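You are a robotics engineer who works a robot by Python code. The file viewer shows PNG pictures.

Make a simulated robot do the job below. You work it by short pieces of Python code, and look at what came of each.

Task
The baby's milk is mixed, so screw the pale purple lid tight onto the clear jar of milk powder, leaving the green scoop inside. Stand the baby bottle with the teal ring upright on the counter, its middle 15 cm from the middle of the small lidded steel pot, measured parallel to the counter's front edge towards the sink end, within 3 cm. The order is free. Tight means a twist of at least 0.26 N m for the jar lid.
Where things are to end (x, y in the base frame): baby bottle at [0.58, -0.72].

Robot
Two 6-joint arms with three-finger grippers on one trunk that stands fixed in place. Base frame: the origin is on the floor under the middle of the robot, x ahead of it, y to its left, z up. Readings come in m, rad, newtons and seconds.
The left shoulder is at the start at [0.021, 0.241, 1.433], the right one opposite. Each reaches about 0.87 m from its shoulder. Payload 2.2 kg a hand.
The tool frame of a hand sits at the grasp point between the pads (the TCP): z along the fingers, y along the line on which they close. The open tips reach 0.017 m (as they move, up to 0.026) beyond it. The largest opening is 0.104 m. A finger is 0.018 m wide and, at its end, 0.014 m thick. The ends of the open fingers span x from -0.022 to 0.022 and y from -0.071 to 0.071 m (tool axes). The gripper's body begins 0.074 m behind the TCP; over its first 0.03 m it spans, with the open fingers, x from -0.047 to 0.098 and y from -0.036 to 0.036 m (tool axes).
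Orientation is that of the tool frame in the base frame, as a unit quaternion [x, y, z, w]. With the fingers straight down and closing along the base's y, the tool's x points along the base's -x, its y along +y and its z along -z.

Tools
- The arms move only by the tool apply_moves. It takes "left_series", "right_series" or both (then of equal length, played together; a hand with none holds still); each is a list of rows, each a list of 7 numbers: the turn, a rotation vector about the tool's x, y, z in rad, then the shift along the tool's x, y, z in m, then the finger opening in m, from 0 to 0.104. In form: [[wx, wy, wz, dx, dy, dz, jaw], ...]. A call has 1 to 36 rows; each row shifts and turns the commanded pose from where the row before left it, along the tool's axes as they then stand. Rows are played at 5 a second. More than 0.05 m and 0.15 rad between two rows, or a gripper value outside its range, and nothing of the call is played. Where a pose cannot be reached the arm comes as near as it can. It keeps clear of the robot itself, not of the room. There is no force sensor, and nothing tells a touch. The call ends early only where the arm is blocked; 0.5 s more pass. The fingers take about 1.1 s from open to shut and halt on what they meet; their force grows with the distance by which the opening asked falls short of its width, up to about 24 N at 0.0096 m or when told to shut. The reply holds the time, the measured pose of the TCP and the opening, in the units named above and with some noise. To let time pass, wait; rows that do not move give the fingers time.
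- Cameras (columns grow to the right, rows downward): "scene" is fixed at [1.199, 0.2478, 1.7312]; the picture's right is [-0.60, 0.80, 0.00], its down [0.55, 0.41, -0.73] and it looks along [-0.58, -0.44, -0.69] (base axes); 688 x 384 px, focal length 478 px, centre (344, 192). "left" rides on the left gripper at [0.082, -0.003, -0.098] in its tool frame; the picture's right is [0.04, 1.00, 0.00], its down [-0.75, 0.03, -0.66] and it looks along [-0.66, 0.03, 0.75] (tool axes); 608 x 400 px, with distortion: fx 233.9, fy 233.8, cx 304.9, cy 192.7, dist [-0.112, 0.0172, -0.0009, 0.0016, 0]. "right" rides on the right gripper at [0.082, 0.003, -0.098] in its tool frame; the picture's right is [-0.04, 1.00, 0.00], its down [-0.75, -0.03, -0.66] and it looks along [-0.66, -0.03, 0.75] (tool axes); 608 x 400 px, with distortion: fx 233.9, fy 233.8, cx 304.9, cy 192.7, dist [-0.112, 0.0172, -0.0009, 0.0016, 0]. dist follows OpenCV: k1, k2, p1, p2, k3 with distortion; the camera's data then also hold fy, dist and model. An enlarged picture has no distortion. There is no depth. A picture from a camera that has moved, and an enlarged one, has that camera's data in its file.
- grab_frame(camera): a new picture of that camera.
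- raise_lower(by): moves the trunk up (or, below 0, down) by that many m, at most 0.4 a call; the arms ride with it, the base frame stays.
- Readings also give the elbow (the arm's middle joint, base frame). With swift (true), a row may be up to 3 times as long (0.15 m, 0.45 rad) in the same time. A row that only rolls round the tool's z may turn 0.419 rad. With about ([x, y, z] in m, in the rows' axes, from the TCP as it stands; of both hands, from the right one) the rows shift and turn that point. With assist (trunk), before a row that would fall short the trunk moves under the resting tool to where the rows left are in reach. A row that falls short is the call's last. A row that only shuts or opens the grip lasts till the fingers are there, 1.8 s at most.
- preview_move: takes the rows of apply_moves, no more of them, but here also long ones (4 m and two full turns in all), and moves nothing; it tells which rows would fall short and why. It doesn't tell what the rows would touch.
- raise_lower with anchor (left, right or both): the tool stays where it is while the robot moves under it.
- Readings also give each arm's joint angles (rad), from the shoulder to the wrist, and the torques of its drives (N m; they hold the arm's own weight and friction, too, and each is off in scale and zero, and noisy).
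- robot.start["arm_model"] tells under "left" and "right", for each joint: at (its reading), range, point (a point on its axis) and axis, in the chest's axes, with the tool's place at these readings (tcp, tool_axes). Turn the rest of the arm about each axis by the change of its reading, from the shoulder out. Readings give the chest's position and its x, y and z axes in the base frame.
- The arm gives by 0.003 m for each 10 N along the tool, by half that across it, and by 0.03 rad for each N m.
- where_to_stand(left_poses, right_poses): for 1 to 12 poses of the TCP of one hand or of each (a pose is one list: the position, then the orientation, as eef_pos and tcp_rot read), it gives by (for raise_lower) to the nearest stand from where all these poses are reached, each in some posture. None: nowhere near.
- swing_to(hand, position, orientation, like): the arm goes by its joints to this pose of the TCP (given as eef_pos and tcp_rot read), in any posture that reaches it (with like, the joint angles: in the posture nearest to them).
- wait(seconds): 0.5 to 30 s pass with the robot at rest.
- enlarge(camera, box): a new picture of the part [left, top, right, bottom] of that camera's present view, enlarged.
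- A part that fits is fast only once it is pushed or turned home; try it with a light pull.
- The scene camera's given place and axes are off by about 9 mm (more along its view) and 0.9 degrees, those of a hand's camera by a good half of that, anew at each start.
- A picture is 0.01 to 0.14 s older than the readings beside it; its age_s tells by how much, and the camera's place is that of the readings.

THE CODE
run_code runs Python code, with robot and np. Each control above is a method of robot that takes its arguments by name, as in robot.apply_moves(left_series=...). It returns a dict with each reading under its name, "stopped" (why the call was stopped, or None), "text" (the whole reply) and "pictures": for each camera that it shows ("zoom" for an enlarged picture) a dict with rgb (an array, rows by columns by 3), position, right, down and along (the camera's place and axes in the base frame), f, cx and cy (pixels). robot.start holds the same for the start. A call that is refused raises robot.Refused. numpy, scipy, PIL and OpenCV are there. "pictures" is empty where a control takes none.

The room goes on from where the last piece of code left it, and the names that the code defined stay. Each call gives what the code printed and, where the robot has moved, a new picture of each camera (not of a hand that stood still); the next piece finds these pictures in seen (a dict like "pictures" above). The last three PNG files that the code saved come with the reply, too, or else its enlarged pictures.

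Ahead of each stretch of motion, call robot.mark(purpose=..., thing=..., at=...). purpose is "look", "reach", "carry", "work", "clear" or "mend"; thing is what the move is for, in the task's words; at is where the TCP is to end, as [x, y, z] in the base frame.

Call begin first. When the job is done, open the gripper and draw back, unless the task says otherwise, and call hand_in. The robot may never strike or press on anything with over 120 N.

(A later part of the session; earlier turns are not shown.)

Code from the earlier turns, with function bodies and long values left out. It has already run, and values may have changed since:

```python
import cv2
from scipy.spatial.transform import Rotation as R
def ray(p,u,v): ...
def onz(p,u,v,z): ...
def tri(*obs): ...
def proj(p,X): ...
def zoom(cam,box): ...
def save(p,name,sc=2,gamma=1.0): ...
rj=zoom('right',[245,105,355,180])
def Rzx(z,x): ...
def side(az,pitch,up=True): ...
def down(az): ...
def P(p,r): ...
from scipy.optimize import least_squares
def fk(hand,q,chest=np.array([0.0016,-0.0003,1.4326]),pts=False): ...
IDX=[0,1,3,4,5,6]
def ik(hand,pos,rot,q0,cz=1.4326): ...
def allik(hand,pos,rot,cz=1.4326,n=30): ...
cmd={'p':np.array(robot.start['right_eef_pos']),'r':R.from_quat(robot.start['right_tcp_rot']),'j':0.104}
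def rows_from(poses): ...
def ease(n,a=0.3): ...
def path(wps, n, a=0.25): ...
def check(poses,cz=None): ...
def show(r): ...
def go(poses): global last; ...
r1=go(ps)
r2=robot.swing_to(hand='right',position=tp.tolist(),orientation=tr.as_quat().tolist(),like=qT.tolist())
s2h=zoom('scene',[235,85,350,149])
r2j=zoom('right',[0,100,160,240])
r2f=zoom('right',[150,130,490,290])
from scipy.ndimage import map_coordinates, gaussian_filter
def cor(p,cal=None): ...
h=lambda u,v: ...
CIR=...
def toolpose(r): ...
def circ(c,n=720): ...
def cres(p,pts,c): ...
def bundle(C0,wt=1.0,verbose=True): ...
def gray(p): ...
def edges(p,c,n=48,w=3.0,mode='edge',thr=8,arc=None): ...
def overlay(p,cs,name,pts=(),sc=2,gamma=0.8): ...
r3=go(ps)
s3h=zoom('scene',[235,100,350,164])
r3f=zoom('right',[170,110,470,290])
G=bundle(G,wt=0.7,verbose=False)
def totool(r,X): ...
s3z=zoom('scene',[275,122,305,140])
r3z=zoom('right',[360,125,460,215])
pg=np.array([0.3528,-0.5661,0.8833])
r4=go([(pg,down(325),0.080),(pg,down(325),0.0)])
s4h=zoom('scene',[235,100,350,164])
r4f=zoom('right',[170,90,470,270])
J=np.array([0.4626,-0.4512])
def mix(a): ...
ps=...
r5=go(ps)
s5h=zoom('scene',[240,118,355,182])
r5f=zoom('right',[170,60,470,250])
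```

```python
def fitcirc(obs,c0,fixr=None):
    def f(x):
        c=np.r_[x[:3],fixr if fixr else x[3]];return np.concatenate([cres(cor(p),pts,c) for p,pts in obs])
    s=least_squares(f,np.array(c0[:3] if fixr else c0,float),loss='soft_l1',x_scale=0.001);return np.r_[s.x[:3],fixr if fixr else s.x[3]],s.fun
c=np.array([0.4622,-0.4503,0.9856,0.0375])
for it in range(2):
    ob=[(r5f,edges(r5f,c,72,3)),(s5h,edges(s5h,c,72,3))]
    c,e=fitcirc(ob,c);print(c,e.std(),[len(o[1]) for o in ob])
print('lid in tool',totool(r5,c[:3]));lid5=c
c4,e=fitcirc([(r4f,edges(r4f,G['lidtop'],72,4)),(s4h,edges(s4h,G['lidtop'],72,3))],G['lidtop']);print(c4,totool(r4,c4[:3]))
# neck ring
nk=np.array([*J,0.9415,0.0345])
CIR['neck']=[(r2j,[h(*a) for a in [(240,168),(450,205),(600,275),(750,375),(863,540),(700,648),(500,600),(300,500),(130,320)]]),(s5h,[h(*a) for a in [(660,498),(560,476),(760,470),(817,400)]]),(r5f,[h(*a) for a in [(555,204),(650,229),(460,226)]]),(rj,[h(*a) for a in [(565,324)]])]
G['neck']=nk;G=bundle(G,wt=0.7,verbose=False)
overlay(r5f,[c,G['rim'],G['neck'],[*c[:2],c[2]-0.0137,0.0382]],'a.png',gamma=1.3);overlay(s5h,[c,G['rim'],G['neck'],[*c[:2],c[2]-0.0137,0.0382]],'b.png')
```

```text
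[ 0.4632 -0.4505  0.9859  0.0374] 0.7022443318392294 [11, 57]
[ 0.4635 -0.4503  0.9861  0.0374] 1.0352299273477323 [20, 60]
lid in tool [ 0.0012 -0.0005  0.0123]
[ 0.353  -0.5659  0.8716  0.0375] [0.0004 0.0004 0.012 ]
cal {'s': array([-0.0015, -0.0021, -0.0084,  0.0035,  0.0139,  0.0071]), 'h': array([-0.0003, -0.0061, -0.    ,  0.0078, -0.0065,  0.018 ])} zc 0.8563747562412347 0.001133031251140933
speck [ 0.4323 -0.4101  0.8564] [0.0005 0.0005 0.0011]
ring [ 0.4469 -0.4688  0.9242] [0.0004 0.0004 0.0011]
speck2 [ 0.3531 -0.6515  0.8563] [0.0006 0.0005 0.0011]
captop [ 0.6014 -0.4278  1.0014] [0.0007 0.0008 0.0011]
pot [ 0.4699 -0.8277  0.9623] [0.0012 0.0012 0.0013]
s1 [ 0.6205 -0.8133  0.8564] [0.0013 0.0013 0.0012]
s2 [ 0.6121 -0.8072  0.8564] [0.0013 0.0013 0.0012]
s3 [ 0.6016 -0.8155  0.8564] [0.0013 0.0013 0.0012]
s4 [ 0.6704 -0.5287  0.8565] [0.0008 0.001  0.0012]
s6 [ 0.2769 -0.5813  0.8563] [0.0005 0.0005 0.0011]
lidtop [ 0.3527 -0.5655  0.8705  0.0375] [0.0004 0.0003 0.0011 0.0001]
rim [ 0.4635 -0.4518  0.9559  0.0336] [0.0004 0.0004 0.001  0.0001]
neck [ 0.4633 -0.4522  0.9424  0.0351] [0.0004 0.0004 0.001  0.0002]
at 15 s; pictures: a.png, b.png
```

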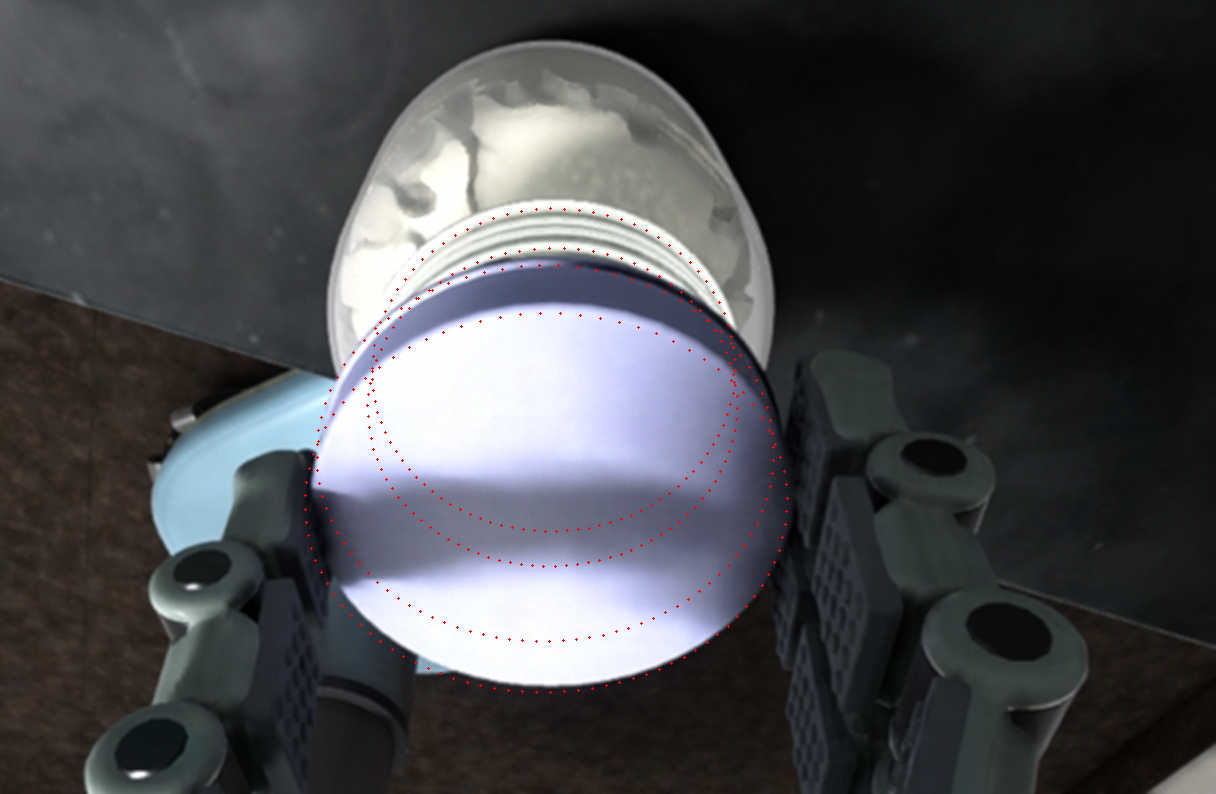

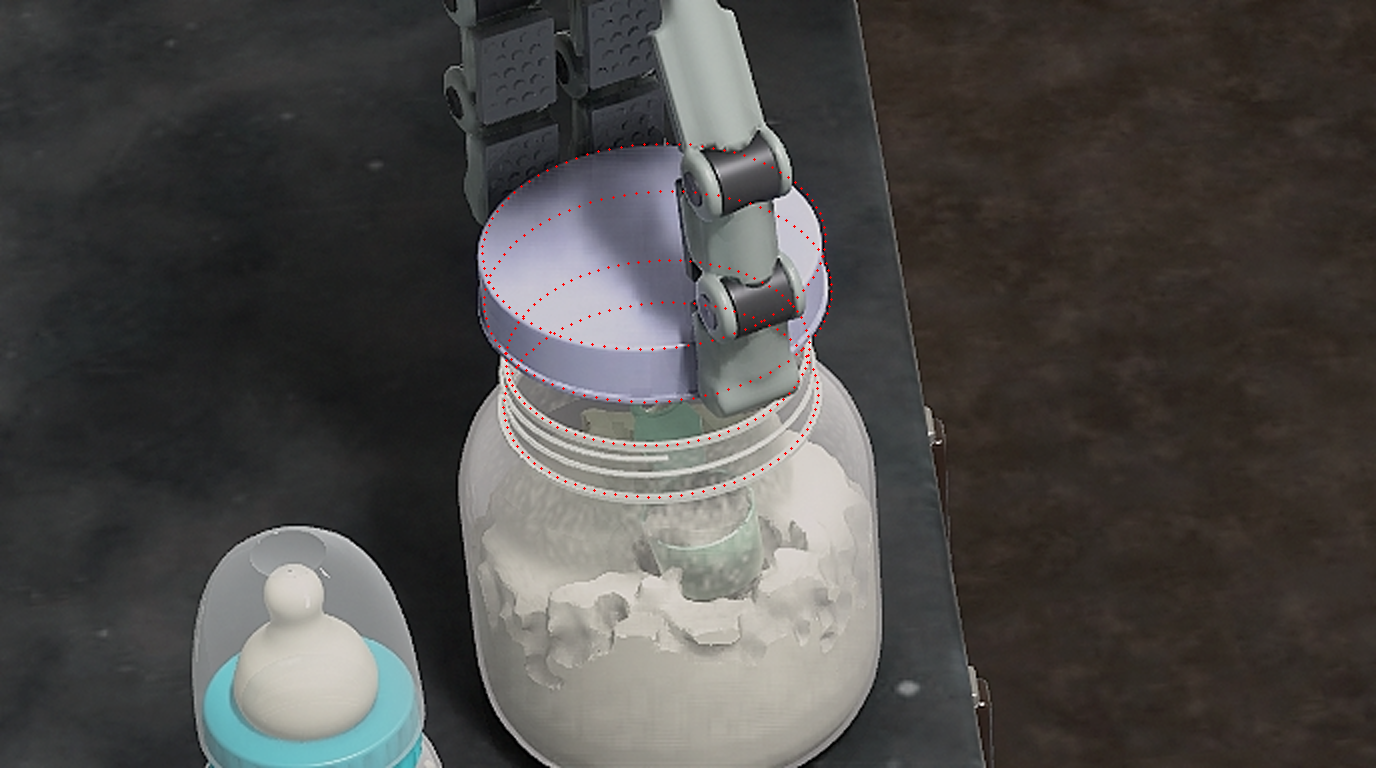

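```python
c=np.array([0.4645,-0.4505,0.9865,0.0375])
man=[h(*a) for a in [(555,303),(553,686),(313,490),(791,495)]]
c,e=fitcirc([(r5f,man)],c,0.0375);print(c,e)
e5=edges(r5f,c,72,3,thr=6);print(len(e5))
CIR['held']=[(r5f,e5),(s5h,edges(s5h,lid5,72,3))];G['held']=c
G=bundle(G,wt=0.7,verbose=True)
print('lid in tool',totool(r5,G['held'][:3]))
c=G['held']
overlay(r5f,[c,G['rim'],G['neck'],[*c[:2],c[2]-0.0137,0.0382]],'a.png',e5,gamma=1.3)
```

```text
[ 0.4636 -0.4513  0.9845  0.0375] [ 0.5436  0.8266 -0.4788 -0.4992]
67
('speck', array([-0.1, -0. ]))
('speck', array([ 0.1, -0. ]))
('ring', array([-1.1,  0.4]))
('ring', array([ 0. , -0.1]))
('ring', array([0.1, 0.9]))
('ring', array([0.3, 0.2]))
('speck2', array([0.4, 0.3]))
('speck2', array([-0.1,  0.6]))
('speck2', array([0.3, 0.3]))
('captop', array([-0.3, -0.1]))
('captop', array([0.1, 0.2]))
('captop', array([ 0.3, -0.2]))
('pot', array([0.1, 0.1]))
('pot', array([-0.1,  0.1]))
('s1', array([-0. ,  0.2]))
('s1', array([-0.1, -0.1]))
('s2', array([-0. , -0.2]))
('s2', array([0.1, 0. ]))
('s3', array([-0.1, -0.1]))
('s3', array([ 0.1, -0.1]))
('s4', array([-0.3,  0. ]))
('s4', array([0.5, 0.5]))
('s4', array([ 0.7, -1.1]))
('s6', array([-0.4,  0. ]))
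('s6', array([-0.2,  0.6]))
('s6', array([-0.1, -0.2]))
('lidtop', ('rms', np.float64(0.24), np.float64(0.09)))
('lidtop', ('rms', np.float64(0.35), np.float64(-0.04)))
('lidtop', ('rms', np.float64(0.6), np.float64(-0.04)))
('lidtop', ('rms', np.float64(0.49), np.float64(0.11)))
('lidtop', ('rms', np.float64(0.92), np.float64(0.01)))
('rim', array([0.4, 0.4, 0.2, 0.8]))
('rim', array([-0.1, -0.3, -0.4,  0.1]))
('rim', array([ 0.3, -0. , -1. ]))
('rim', array([ 0. ,  0.4, -0.4,  0.1,  0.7,  0.1, -0.8, -0.4]))
('neck', array([ 0.1, -0.2, -1.2, -0.2, -0.3, -0.3, -0.8,  0.2, -0.4]))
('neck', array([ 0.3, -1.5, -0.5, -0.2]))
('neck', array([0.6, 0.1, 1.2]))
('neck', array([1.5]))
('held', ('rms', np.float64(0.58), np.float64(0.01)))
('held', ('rms', np.float64(0.74), np.float64(0.02)))
('tool mm', array([-2.6,  0.2]))
('tool mm', array([-1.8, -0.4]))
('tool mm', array([-2.3, -1.1]))
('tool mm', array([ 1.6, -0.7]))
('tool mm', array([-1.9, -2.1]))
cal {'s': array([-0.0005, -0.0028, -0.0085,  0.003 ,  0.0131,  0.0073]), 'h': array([-0.0002, -0.0062,  0.    ,  0.0077, -0.0069,  0.0176])} zc 0.8563948003949342 0.0011277098139073705
speck [ 0.4322 -0.4102  0.8564] [0.0005 0.0004 0.0011]
ring [ 0.4468 -0.4688  0.9242] [0.0004 0.0004 0.0011]
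speck2 [ 0.3531 -0.6516  0.8563] [0.0006 0.0005 0.0011]
captop [ 0.6012 -0.4279  1.0014] [0.0007 0.0007 0.0011]
pot [ 0.4699 -0.8277  0.9624] [0.0011 0.0012 0.0013]
s1 [ 0.6205 -0.8135  0.8564] [0.0012 0.0013 0.0012]
s2 [ 0.6122 -0.8074  0.8564] [0.0012 0.0012 0.0012]
s3 [ 0.6016 -0.8157  0.8564] [0.0012 0.0012 0.0012]
s4 [ 0.6704 -0.5288  0.8565] [0.0008 0.001  0.0011]
s6 [ 0.2769 -0.5814  0.8563] [0.0005 0.0005 0.0011]
lidtop [ 0.3527 -0.5656  0.8705  0.0375] [0.0004 0.0003 0.0011 0.0001]
rim [ 0.4634 -0.4519  0.9559  0.0336] [0.0004 0.0004 0.001  0.0001]
neck [ 0.4633 -0.4523  0.9425  0.0352] [0.0004 0.0004 0.001  0.0001]
held [ 0.4634 -0.4515  0.9853  0.0375] [0.0005 0.0004 0.0011 0.0001]
lid in tool [0.0016 0.0006 0.0131]
at 15 s; pictures: a.png
```

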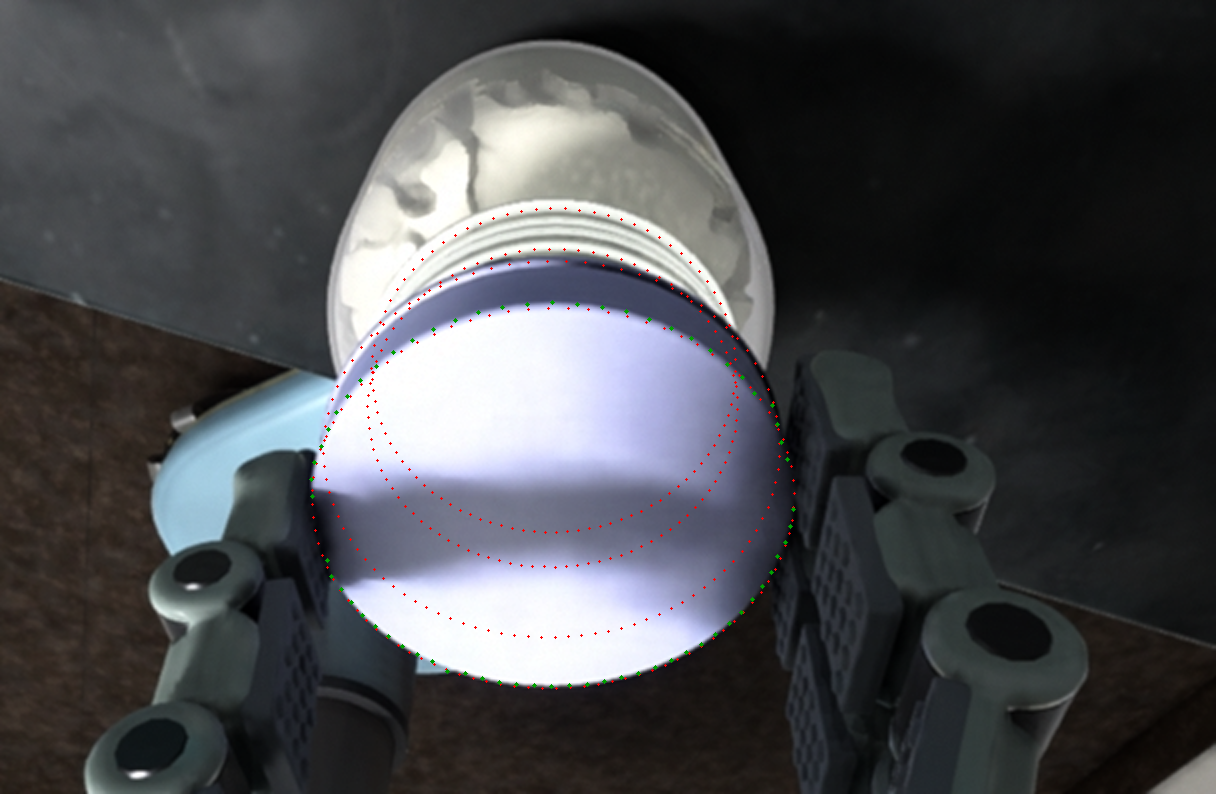

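```python
J2=np.array([0.4626,-0.4518])
ps=path([(0.4,[*J2,0.988],down(338),0),(1,[*J2,0.975],down(338),0)],6,0.4)
r6=go(ps)
s6h=zoom('scene',[240,118,355,182]); save(s6h,'a.png',2,0.7)
r6f=zoom('right',[170,60,470,250]); save(r6f,'b.png',2,1.1)
def lidfit(sh,rf,r):
    p,rr=toolpose(r);c=np.r_[p+rr.apply([0.001,0.0004,0.013]),0.0375]
    for it in range(3):
        ob=[(rf,edges(rf,c,72,4,thr=6)),(sh,edges(sh,c,72,3))];c,e=fitcirc(ob,c,0.0375)
    print('lid',c,'rms %.2f'%e.std(),[len(o[1]) for o in ob],'in tool',totool(r,c[:3]));return c
lidfit(s5h,r5f,r5);c6=lidfit(s6h,r6f,r6)
```

```text
t 16.7 pos [0.4624, -0.4515, 0.9748] dp [-0.0002  0.0003 -0.0002] drot [ 0.      0.     -0.0026] az -22.1 w 0.0724 stopped None
   q [0.339, 0.51, 0.0, 1.388, 0.487, -1.745, -2.847] tau [15.6, 10.15, -0.3, 6.1, 0.15, 0.1, 0.0] chest [0.0012, -0.0008, 1.4313]
lid [ 0.4637 -0.4515  0.9851  0.0375] rms 0.75 [66, 61] in tool [0.0019 0.0005 0.0133]
lid [ 0.463  -0.4515  0.9623  0.0375] rms 1.15 [65, 57] in tool [ 0.0005 -0.0002  0.0125]
at 18 s; pictures: scene, right, a.png, b.png
```

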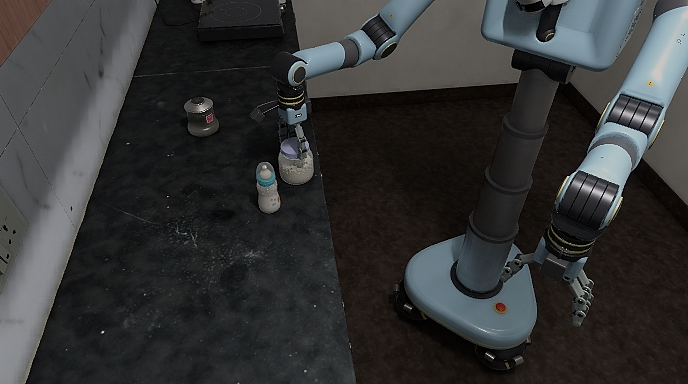

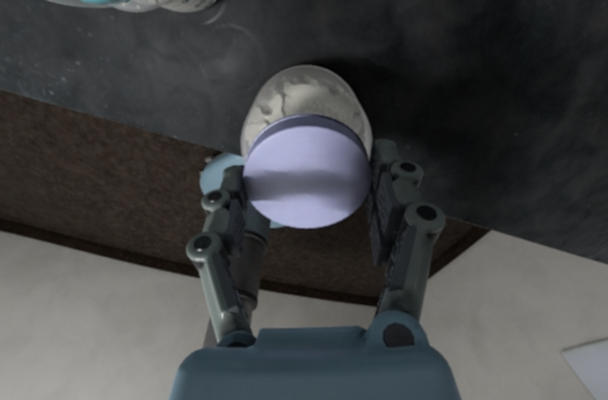

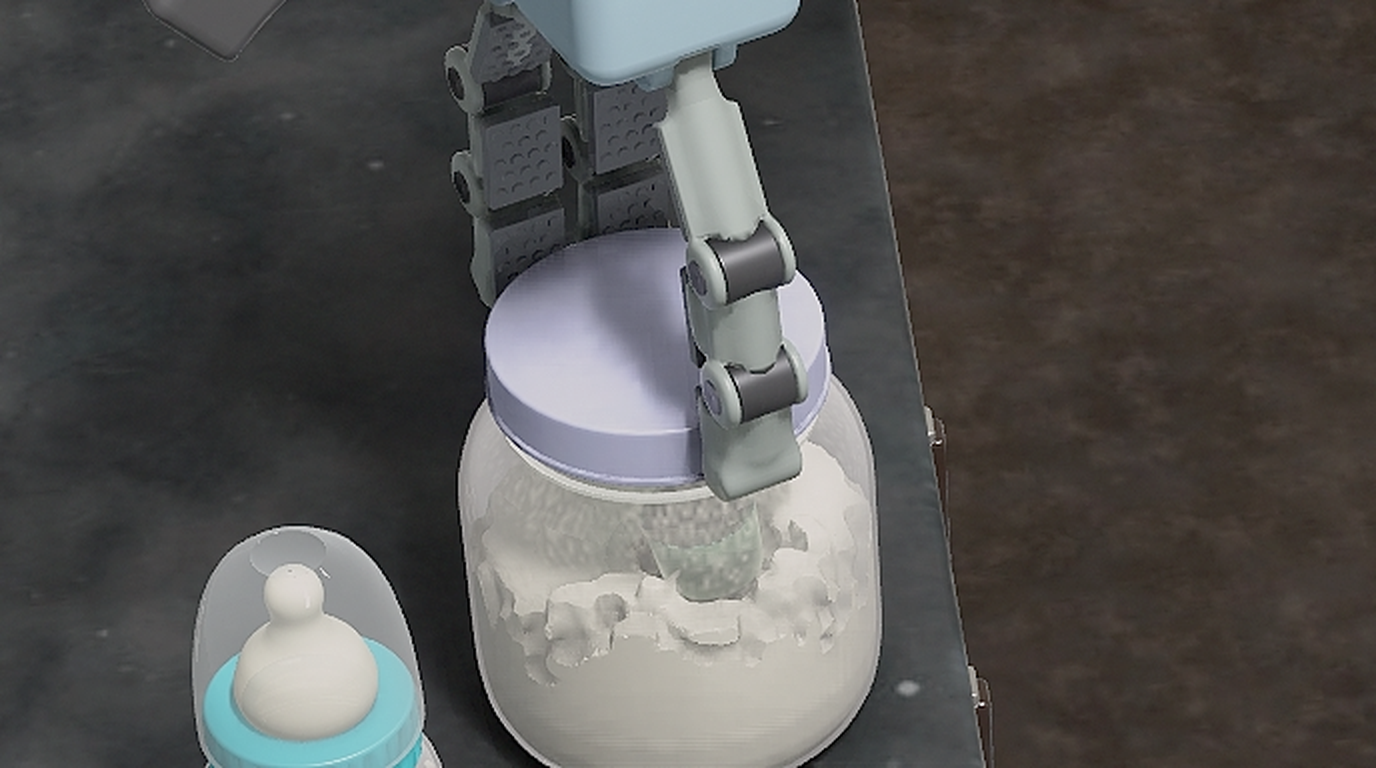

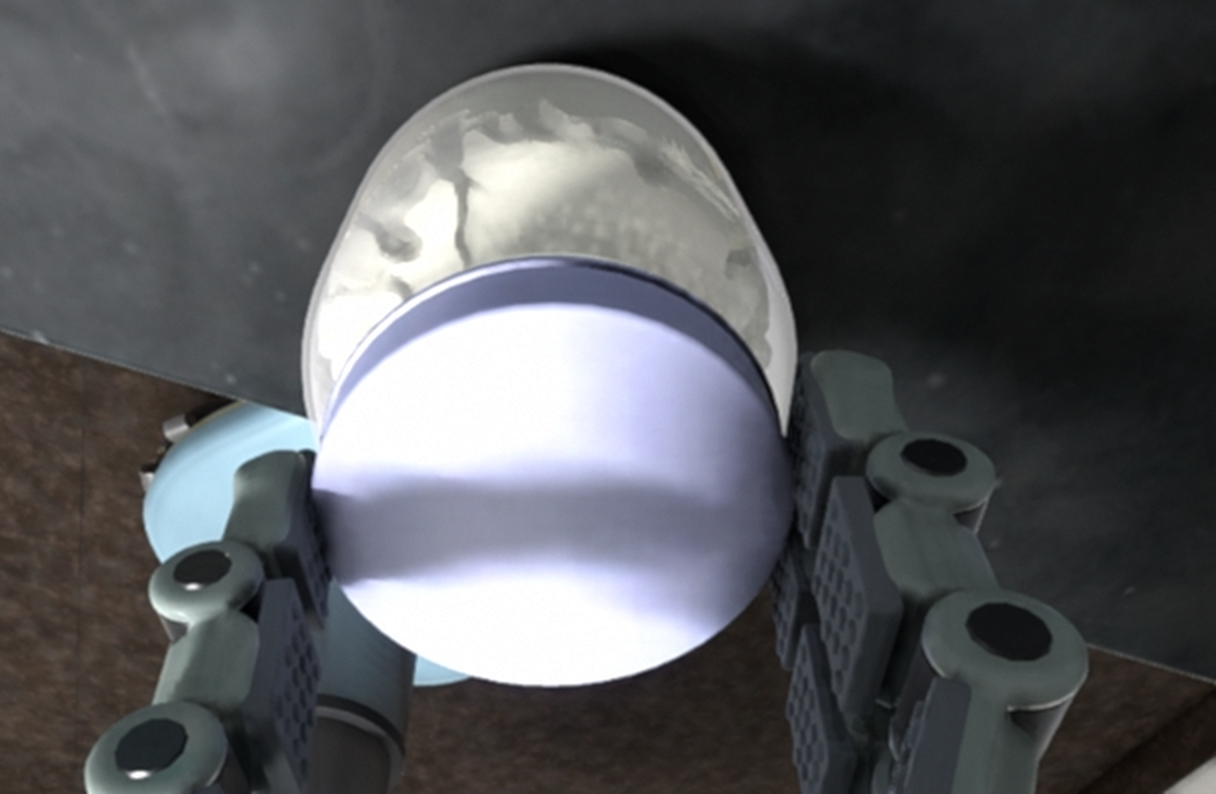

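```python
def jacz(q):
    p0,_=fk('right',q);Jm=[]
    for i in IDX:
        d=np.array(q,float);d[i]+=1e-4;p,r=fk('right',d);Jm.append(np.r_[(p-p0)/1e-4,(r*_.inv()).as_rotvec()/1e-4])
    return np.array(Jm)
print(jacz(np.array(r6['right_joint angles'])).round(3))
r7=go([([*J2,0.9735],down(338),0),([*J2,0.972],down(338),0)])
s7h=zoom('scene',[240,118,355,182]); save(s7h,'a.png',2,0.7)
r7f=zoom('right',[170,60,470,250]); c7=lidfit(s7h,r7f,r7)
```

```text
[[ 0.455  0.     0.443  0.    -1.     0.   ]
 [-0.07  -0.576  0.199 -0.943 -0.    -0.333]
 [ 0.179  0.115  0.282 -0.162 -0.873  0.46 ]
 [ 0.019  0.208 -0.     0.98  -0.089  0.178]
 [ 0.211 -0.019  0.001 -0.09  -0.996 -0.   ]
 [-0.     0.    -0.     0.004 -0.    -1.   ]]
t 18.3 pos [0.4624, -0.4513, 0.9747] dp [-0.0002  0.0005  0.0027] drot [-0.002   0.0004 -0.0026] az -22.1 w 0.0724 stopped None
   q [0.339, 0.508, 0.0, 1.386, 0.483, -1.744, -2.848] tau [13.55, 7.76, -0.33, 4.41, 0.2, 0.07, -0.11] chest [0.0007, -0.0006, 1.4314]
lid [ 0.463  -0.4513  0.9623  0.0375] rms 1.35 [66, 57] in tool [ 0.0006 -0.0003  0.0124]
at 21 s; pictures: scene, a.png
```

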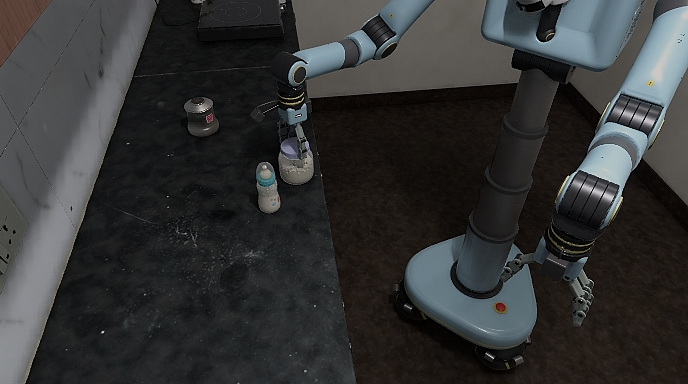

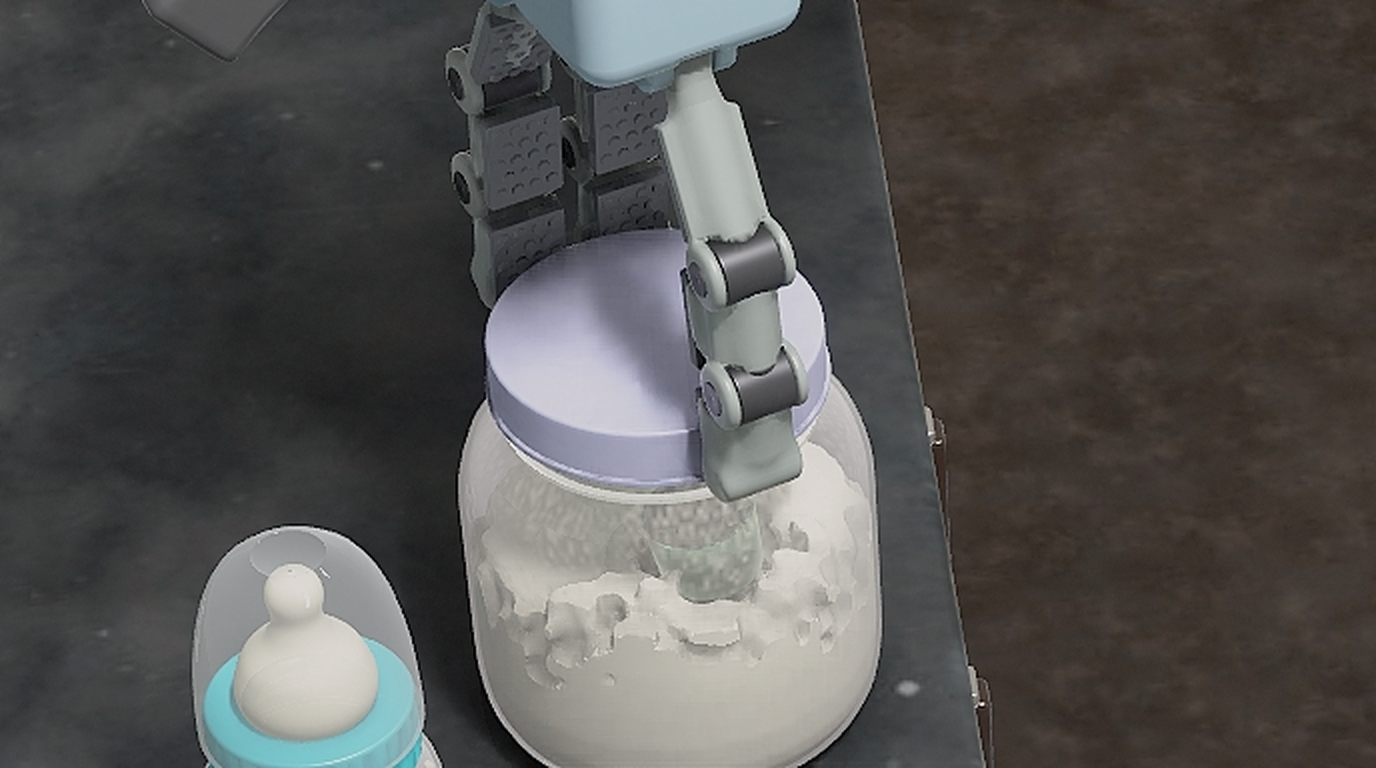

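```python
robot.mark(purpose='work',thing='pale purple lid',at=[0.4626,-0.4518,0.971])
AX=J2+down(338).apply([0.0006,0.0001,0])[:2]
def twist(az0,az1,z0,z1,n):
    out=[]
    for i in range(1,n+1):
        az=az0+(az1-az0)*i/n;r=down(az);out.append((np.r_[AX-r.apply([0.0006,0.0001,0])[:2],z0+(z1-z0)*i/n],r,0))
    return out
ps=twist(338,168,0.972,0.9702,20);check(ps)
r8=go(ps)
s8h=zoom('scene',[240,118,355,182]); save(s8h,'a.png',2,0.7)
r8f=zoom('right',[170,60,470,250]); save(r8f,'b.png',2,1.1);c8=lidfit(s8h,r8f,r8)
```

```text
rows 20 max turn 0.148 shift 0.000
every row is in reach
t 26.4 pos [0.4638, -0.4517, 0.9733] dp [0.0001 0.0006 0.0031] drot [0.     0.     0.0051] az 168.3 w 0.0724 stopped None
   q [0.344, 0.503, 0.0, 1.374, 0.478, -1.74, 0.11] tau [14.07, 7.89, -0.32, 5.01, 0.24, 0.19, 0.01] chest [0.0007, -0.0006, 1.4313]
lid [ 0.4625 -0.4505  0.9587  0.0375] rms 1.62 [62, 38] in tool [0.0015 0.0009 0.0146]
at 27 s; pictures: scene, right, a.png, b.png
```

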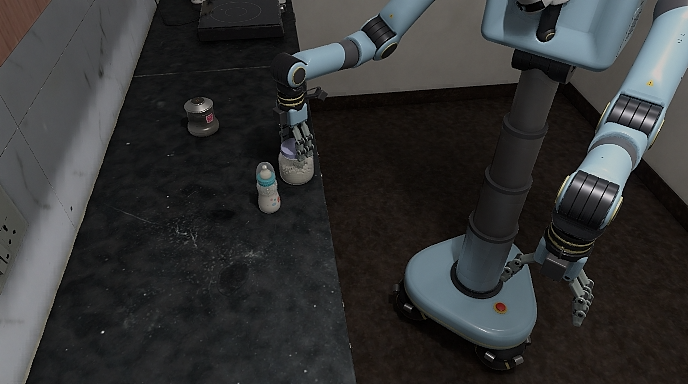

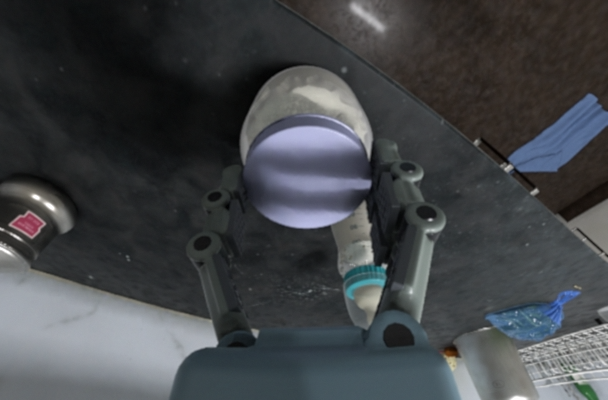

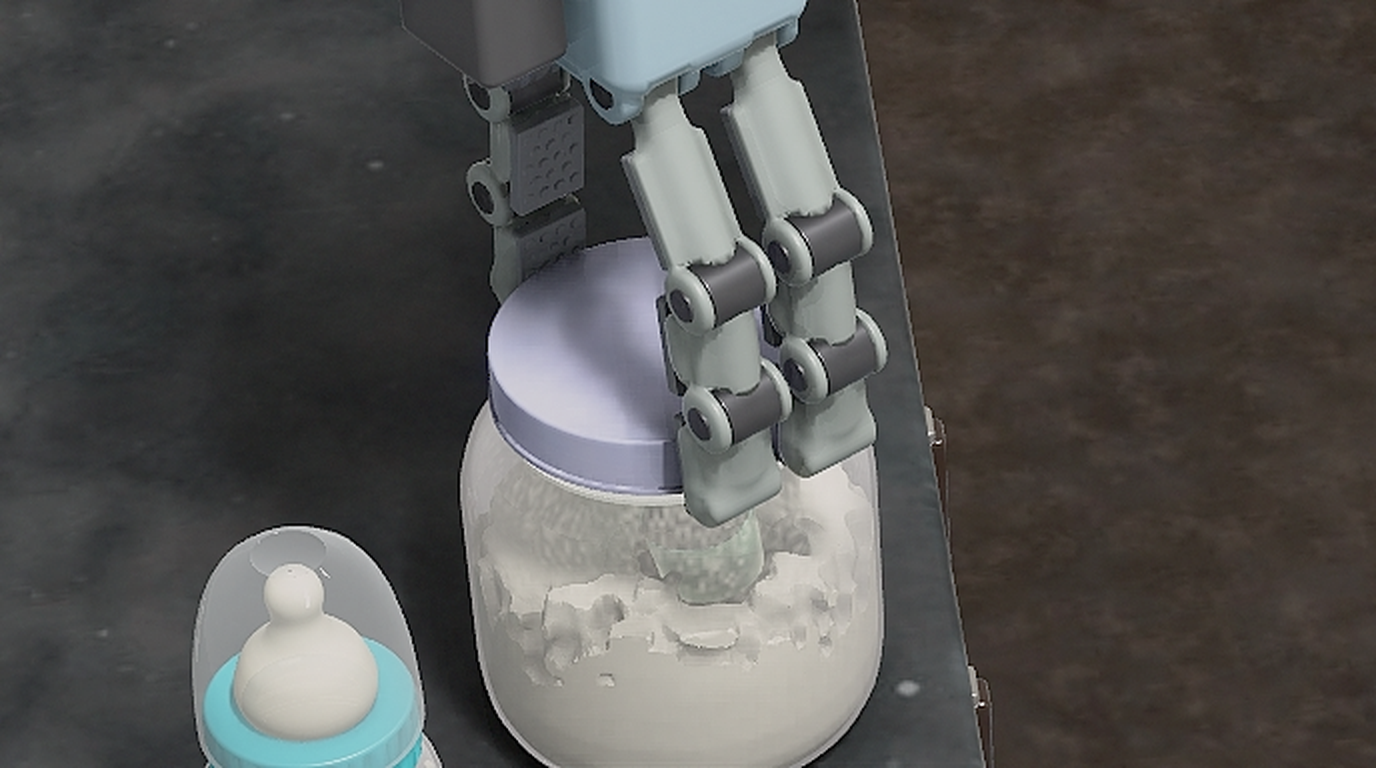

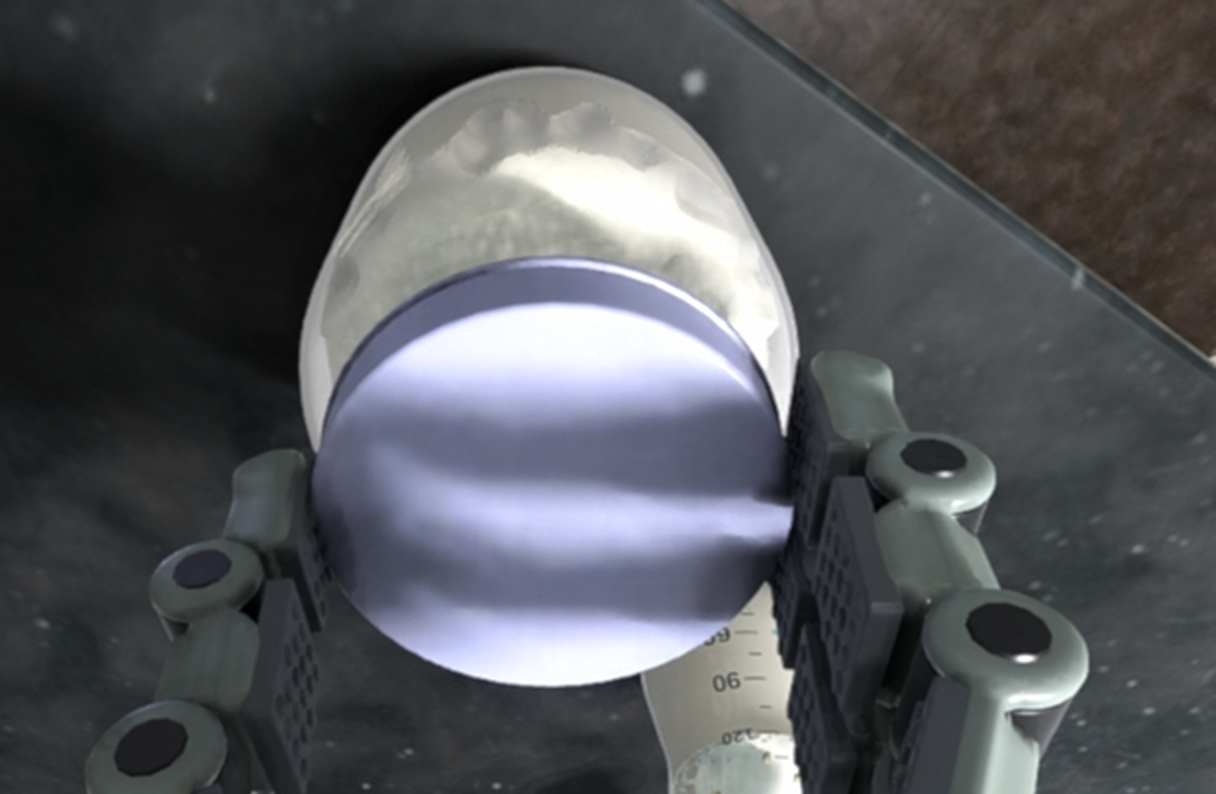

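```python
def unwrap(p,cen,rad=0.0445,zs=np.arange(0.872,0.905,0.0004),az=np.arange(-20,110,0.25)):
    A,Z=np.meshgrid(np.radians(az),zs);X=np.stack([cen[0]+rad*np.cos(A),cen[1]+rad*np.sin(A),Z],-1).reshape(-1,3)
    uv=proj(cor(p),X);g=gray(p);return map_coordinates(g,[uv[:,1]-.5,uv[:,0]-.5],order=1).reshape(A.shape)
def jarturn(p,ref,cen=(0.4634,-0.452)):
    a=unwrap(ref,cen);b=unwrap(p,cen);f=lambda x:(x-gaussian_filter(x,8)).astype(np.float32);a=f(a);b=f(b)
    T=a[8:-8,160:340];m=cv2.matchTemplate(b,T,cv2.TM_CCOEFF_NORMED);i,j=np.unravel_index(m.argmax(),m.shape);return (j-160)*0.25,(i-8)*0.4,round(float(m.max()),2)
print('jar turn',jarturn(s7h,s5h),jarturn(s8h,s5h))
ps=twist(168,88,0.9702,0.9672,10)
r9=go(ps)
s9h=zoom('scene',[240,118,355,182]); save(s9h,'a.png',2,0.7)
r9f=zoom('right',[170,60,470,250]); save(r9f,'b.png',2,1.1);print('jar turn',jarturn(s9h,s5h))
```

```text
jar turn (np.float64(0.0), np.float64(0.0), 0.65) (np.float64(2.5), np.float64(-0.8), 0.44)
t 29.3 pos [0.4637, -0.4523, 0.9723] dp [0.0007 0.0004 0.0051] drot [ 0.0014 -0.0014  0.0094] az 88.5 w 0.0724 stopped None
   q [0.342, 0.506, 0.0, 1.37, 0.483, -1.731, 1.497] tau [11.95, 8.34, -0.4, 3.57, -0.06, 0.36, 0.11] chest [0.0013, 0.0005, 1.4319]
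jar turn (np.float64(2.25), np.float64(-0.8), 0.53)
at 30 s; pictures: scene, right, a.png, b.png
```

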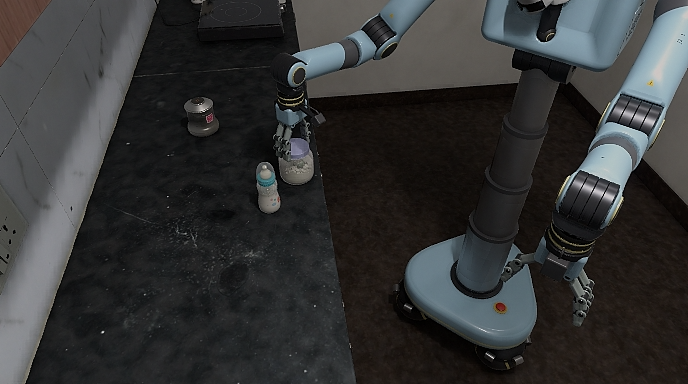

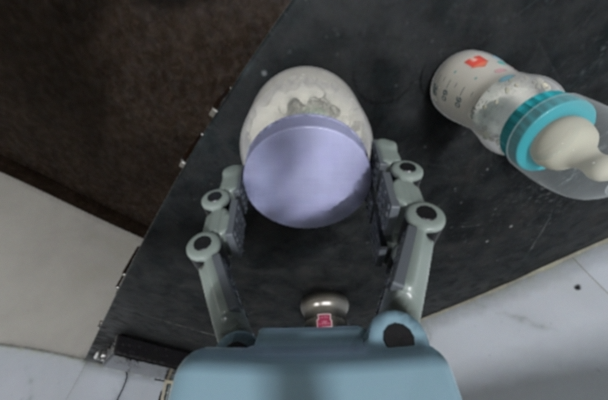

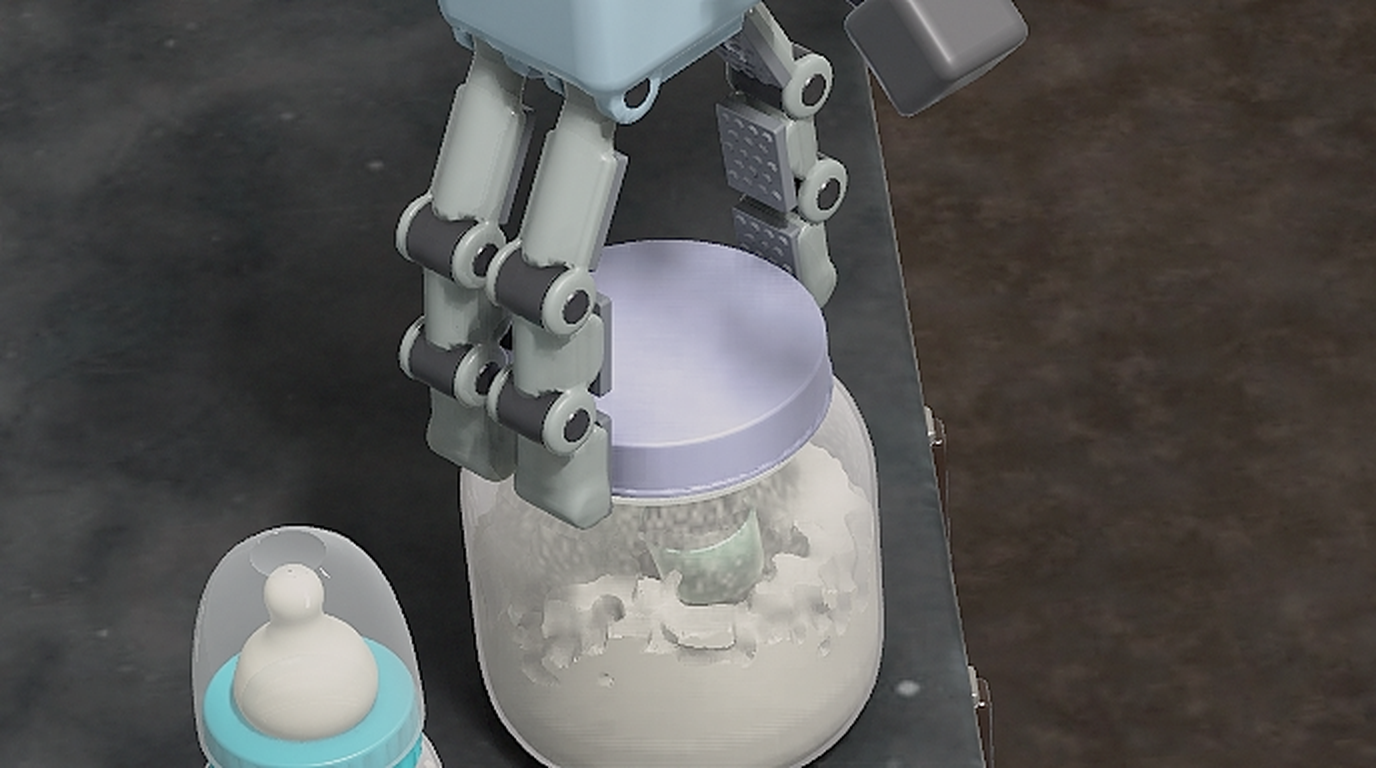

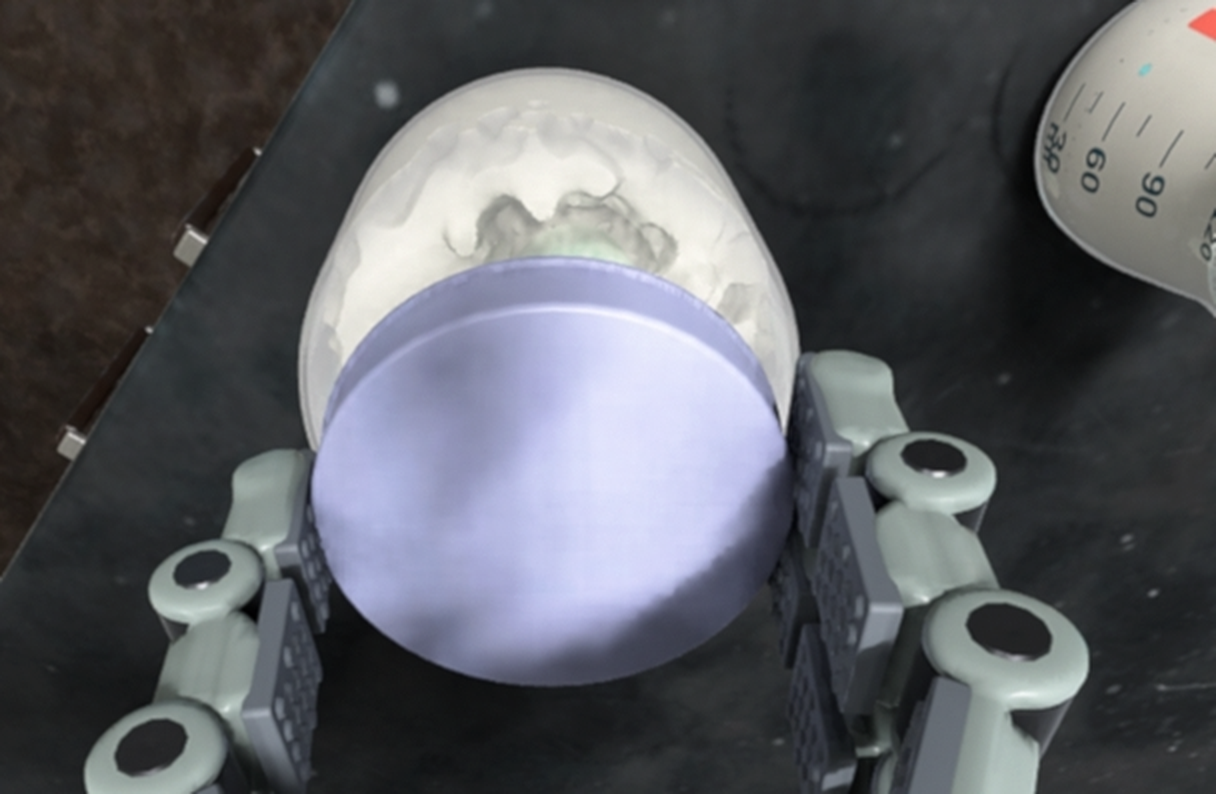

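```python
az=88;zc_=0.9672
def lag(r): return (R.from_quat(r['right_tcp_rot'])*cmd['r'].inv()).as_rotvec()[2]
for k in range(3):
    z1=max(zc_-0.0008,0.9652)
    r=go(twist(az,az-20,zc_,z1,3));az-=20;zc_=z1
    sh=zoom('scene',[240,118,355,182]);jt=jarturn(sh,s5h);print('jar turn',jt)
    if r['right_joint torques'][6]>0.33 or abs(jt[0]-2.3)>3 or r['stopped']: break
save(sh,'a.png',2,0.7);rf=zoom('right',[170,60,470,250]); save(rf,'b.png',2,1.1)
```

```text
t 30.8 pos [0.4603, -0.4518, 0.9729] dp [-0.0025  0.0008  0.0065] drot [-0.0017 -0.0011  0.0042] az 68.2 w 0.0724 stopped None
   q [0.339, 0.506, 0.0, 1.375, 0.482, -1.735, 1.854] tau [12.16, 6.81, -0.59, 2.84, 0.15, 0.58, 0.13] chest [0.0012, 0.0005, 1.4319]
jar turn (np.float64(-13.25), np.float64(-0.4), 0.47)
at 31 s; pictures: scene, right, a.png, b.png
```

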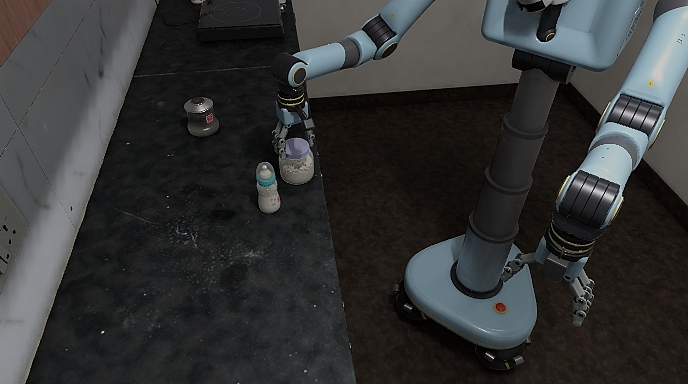

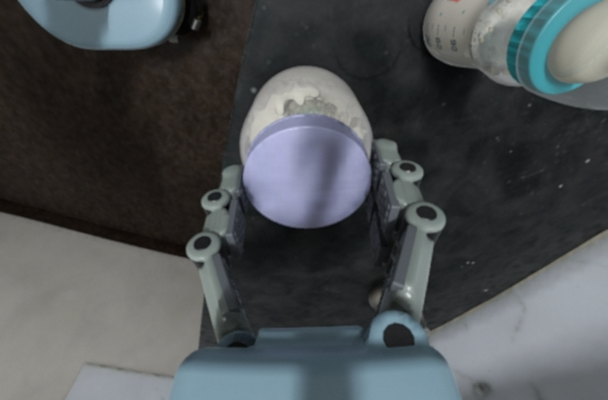

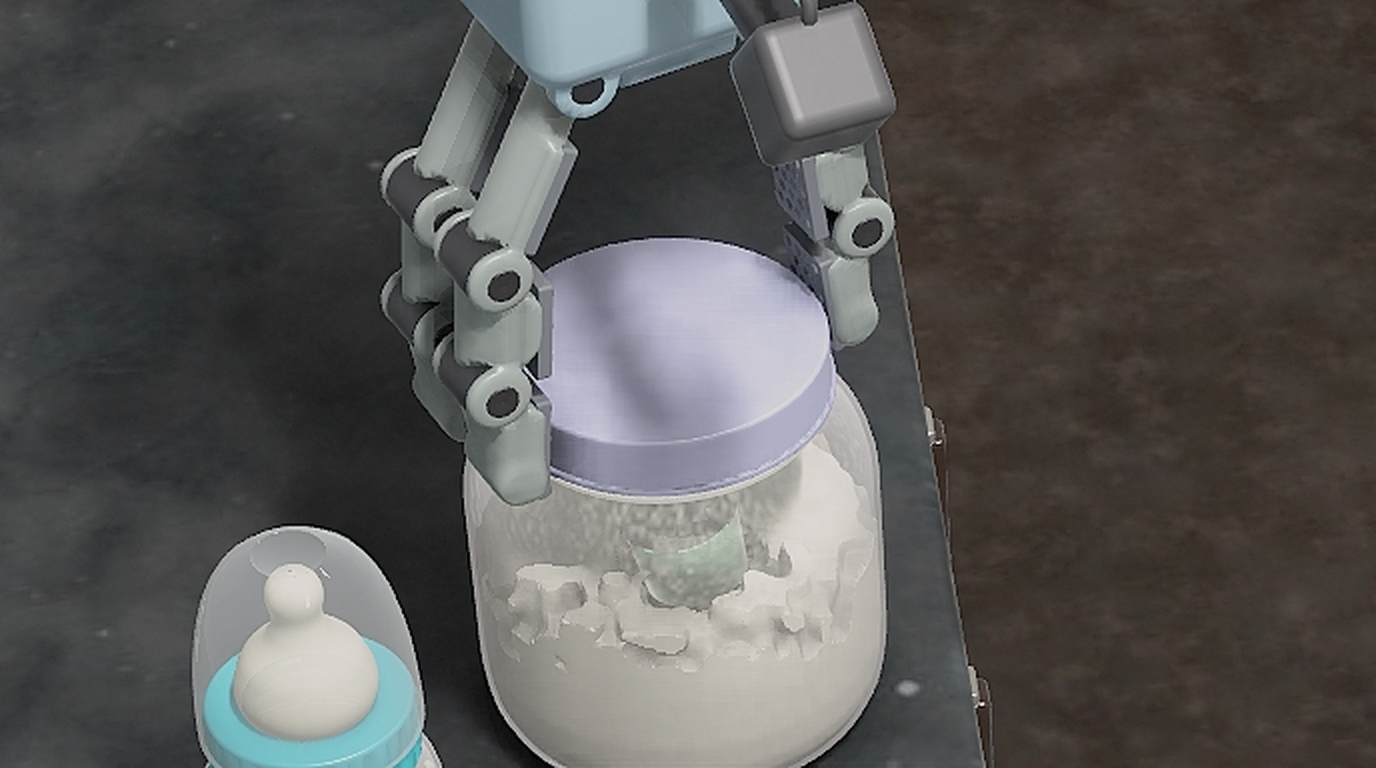

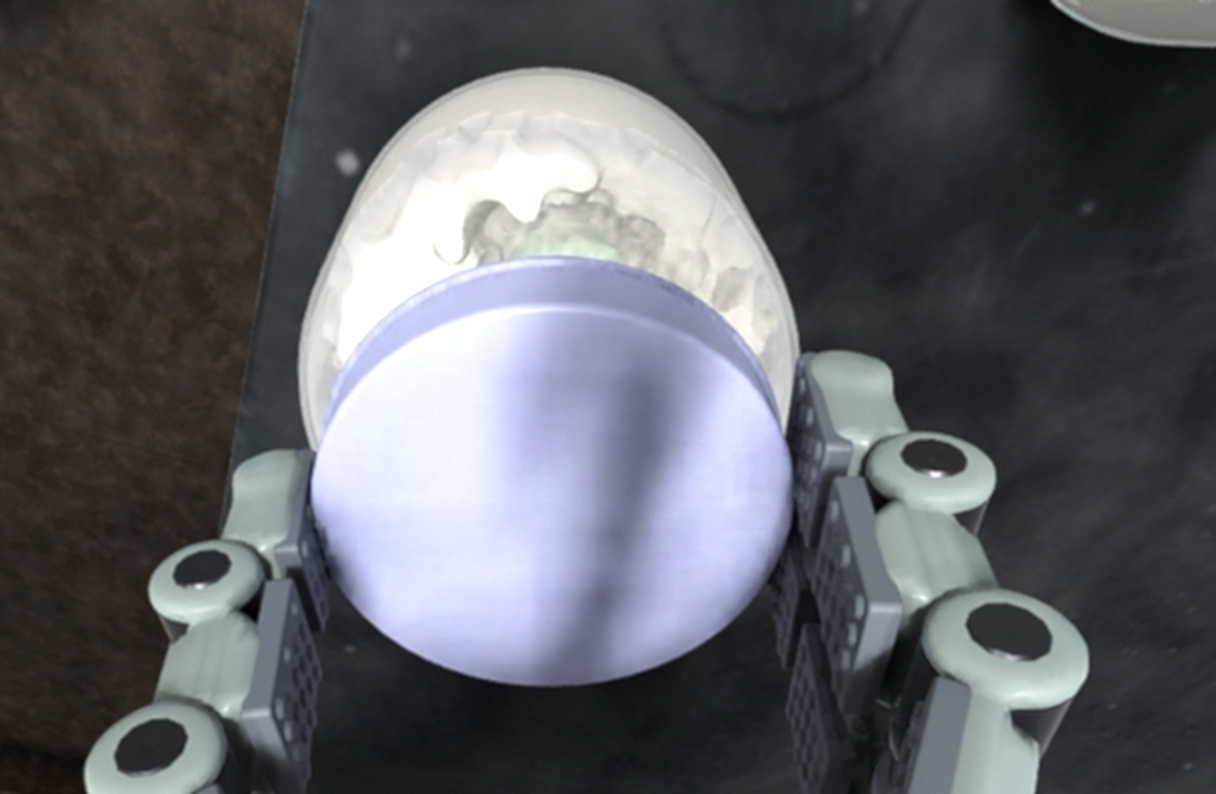

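```python
def avg(n=6):
    rs=[robot.wait(seconds=0.5) for i in range(n)]
    T=np.array([r['right_joint torques'] for r in rs]);print('tau7',T[:,6],'mean',T.mean(0).round(3));print('lag',np.round([lag(r) for r in rs],4),'q7',[r['right_joint angles'][6] for r in rs],'pos',np.mean([r['right_eef_pos'] for r in rs],0)-cmd['p']);return rs
rs=avg(6)
print([ (r['right_joint torques'][6]) for r in [robot.start,r1,r2,r3,r4,r5,r6,r7,r8,r9]])
```

```text
tau7 [ 0.04  0.   -0.04 -0.01 -0.1  -0.03] mean [11.587  7.552 -0.333  3.372  0.108  0.537 -0.023]
lag [ 0.0025  0.0014  0.0014  0.0014  0.0014 -0.0031] q7 [1.857, 1.859, 1.859, 1.861, 1.861, 1.861] pos [-0.0024  0.0008  0.0065]
[-0.07, -0.03, -0.06, -0.04, -0.07, -0.09, 0.0, -0.11, 0.01, 0.11]
at 36 s; pictures: scene
```

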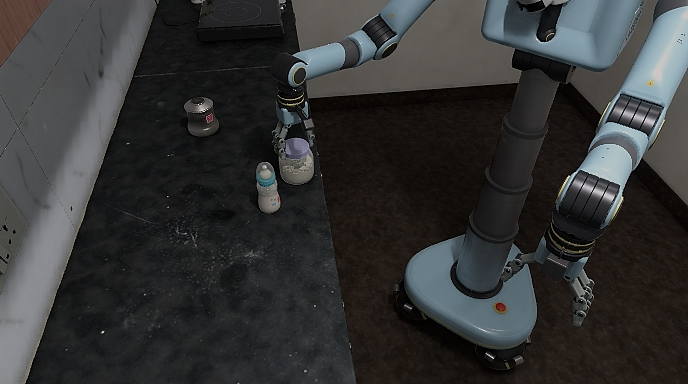

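```python
print(az,cmd['p'])
p0=cmd['p'].copy();p1=p0+np.array([0.0024,-0.0008,-0.0068])
sh0=zoom('scene',[240,118,355,182]);print('jar turn',jarturn(sh0,s5h))
ps=[((p0+p1)/2,down(68),0),(p1,down(66),0),(p1,down(60),0),(p1,down(54),0),(p1,down(48),0)]
r10=go(ps);az=48
s10h=zoom('scene',[240,118,355,182]);print('jar turn',jarturn(s10h,s5h));save(s10h,'a.png',2,0.7)
r10f=zoom('right',[170,60,470,250]); save(r10f,'b.png',2,1.1)
```

```text
68 [ 0.4628 -0.4526  0.9664]
jar turn (np.float64(-10.5), np.float64(0.8), 0.39)
t 37.5 pos [0.4667, -0.4525, 0.9706] dp [0.0015 0.0009 0.011 ] drot [-0.0012 -0.0071  0.0117] az 48.7 w 0.0727 stopped None
   q [0.353, 0.503, 0.0, 1.353, 0.478, -1.721, 2.187] tau [5.93, 5.73, -0.2, -1.24, -0.34, 0.58, 0.35] chest [-0.0009, 0.0011, 1.4318]
jar turn (np.float64(-31.25), np.float64(-2.4000000000000004), 0.35)
at 40 s; pictures: scene, right, a.png, b.png
```

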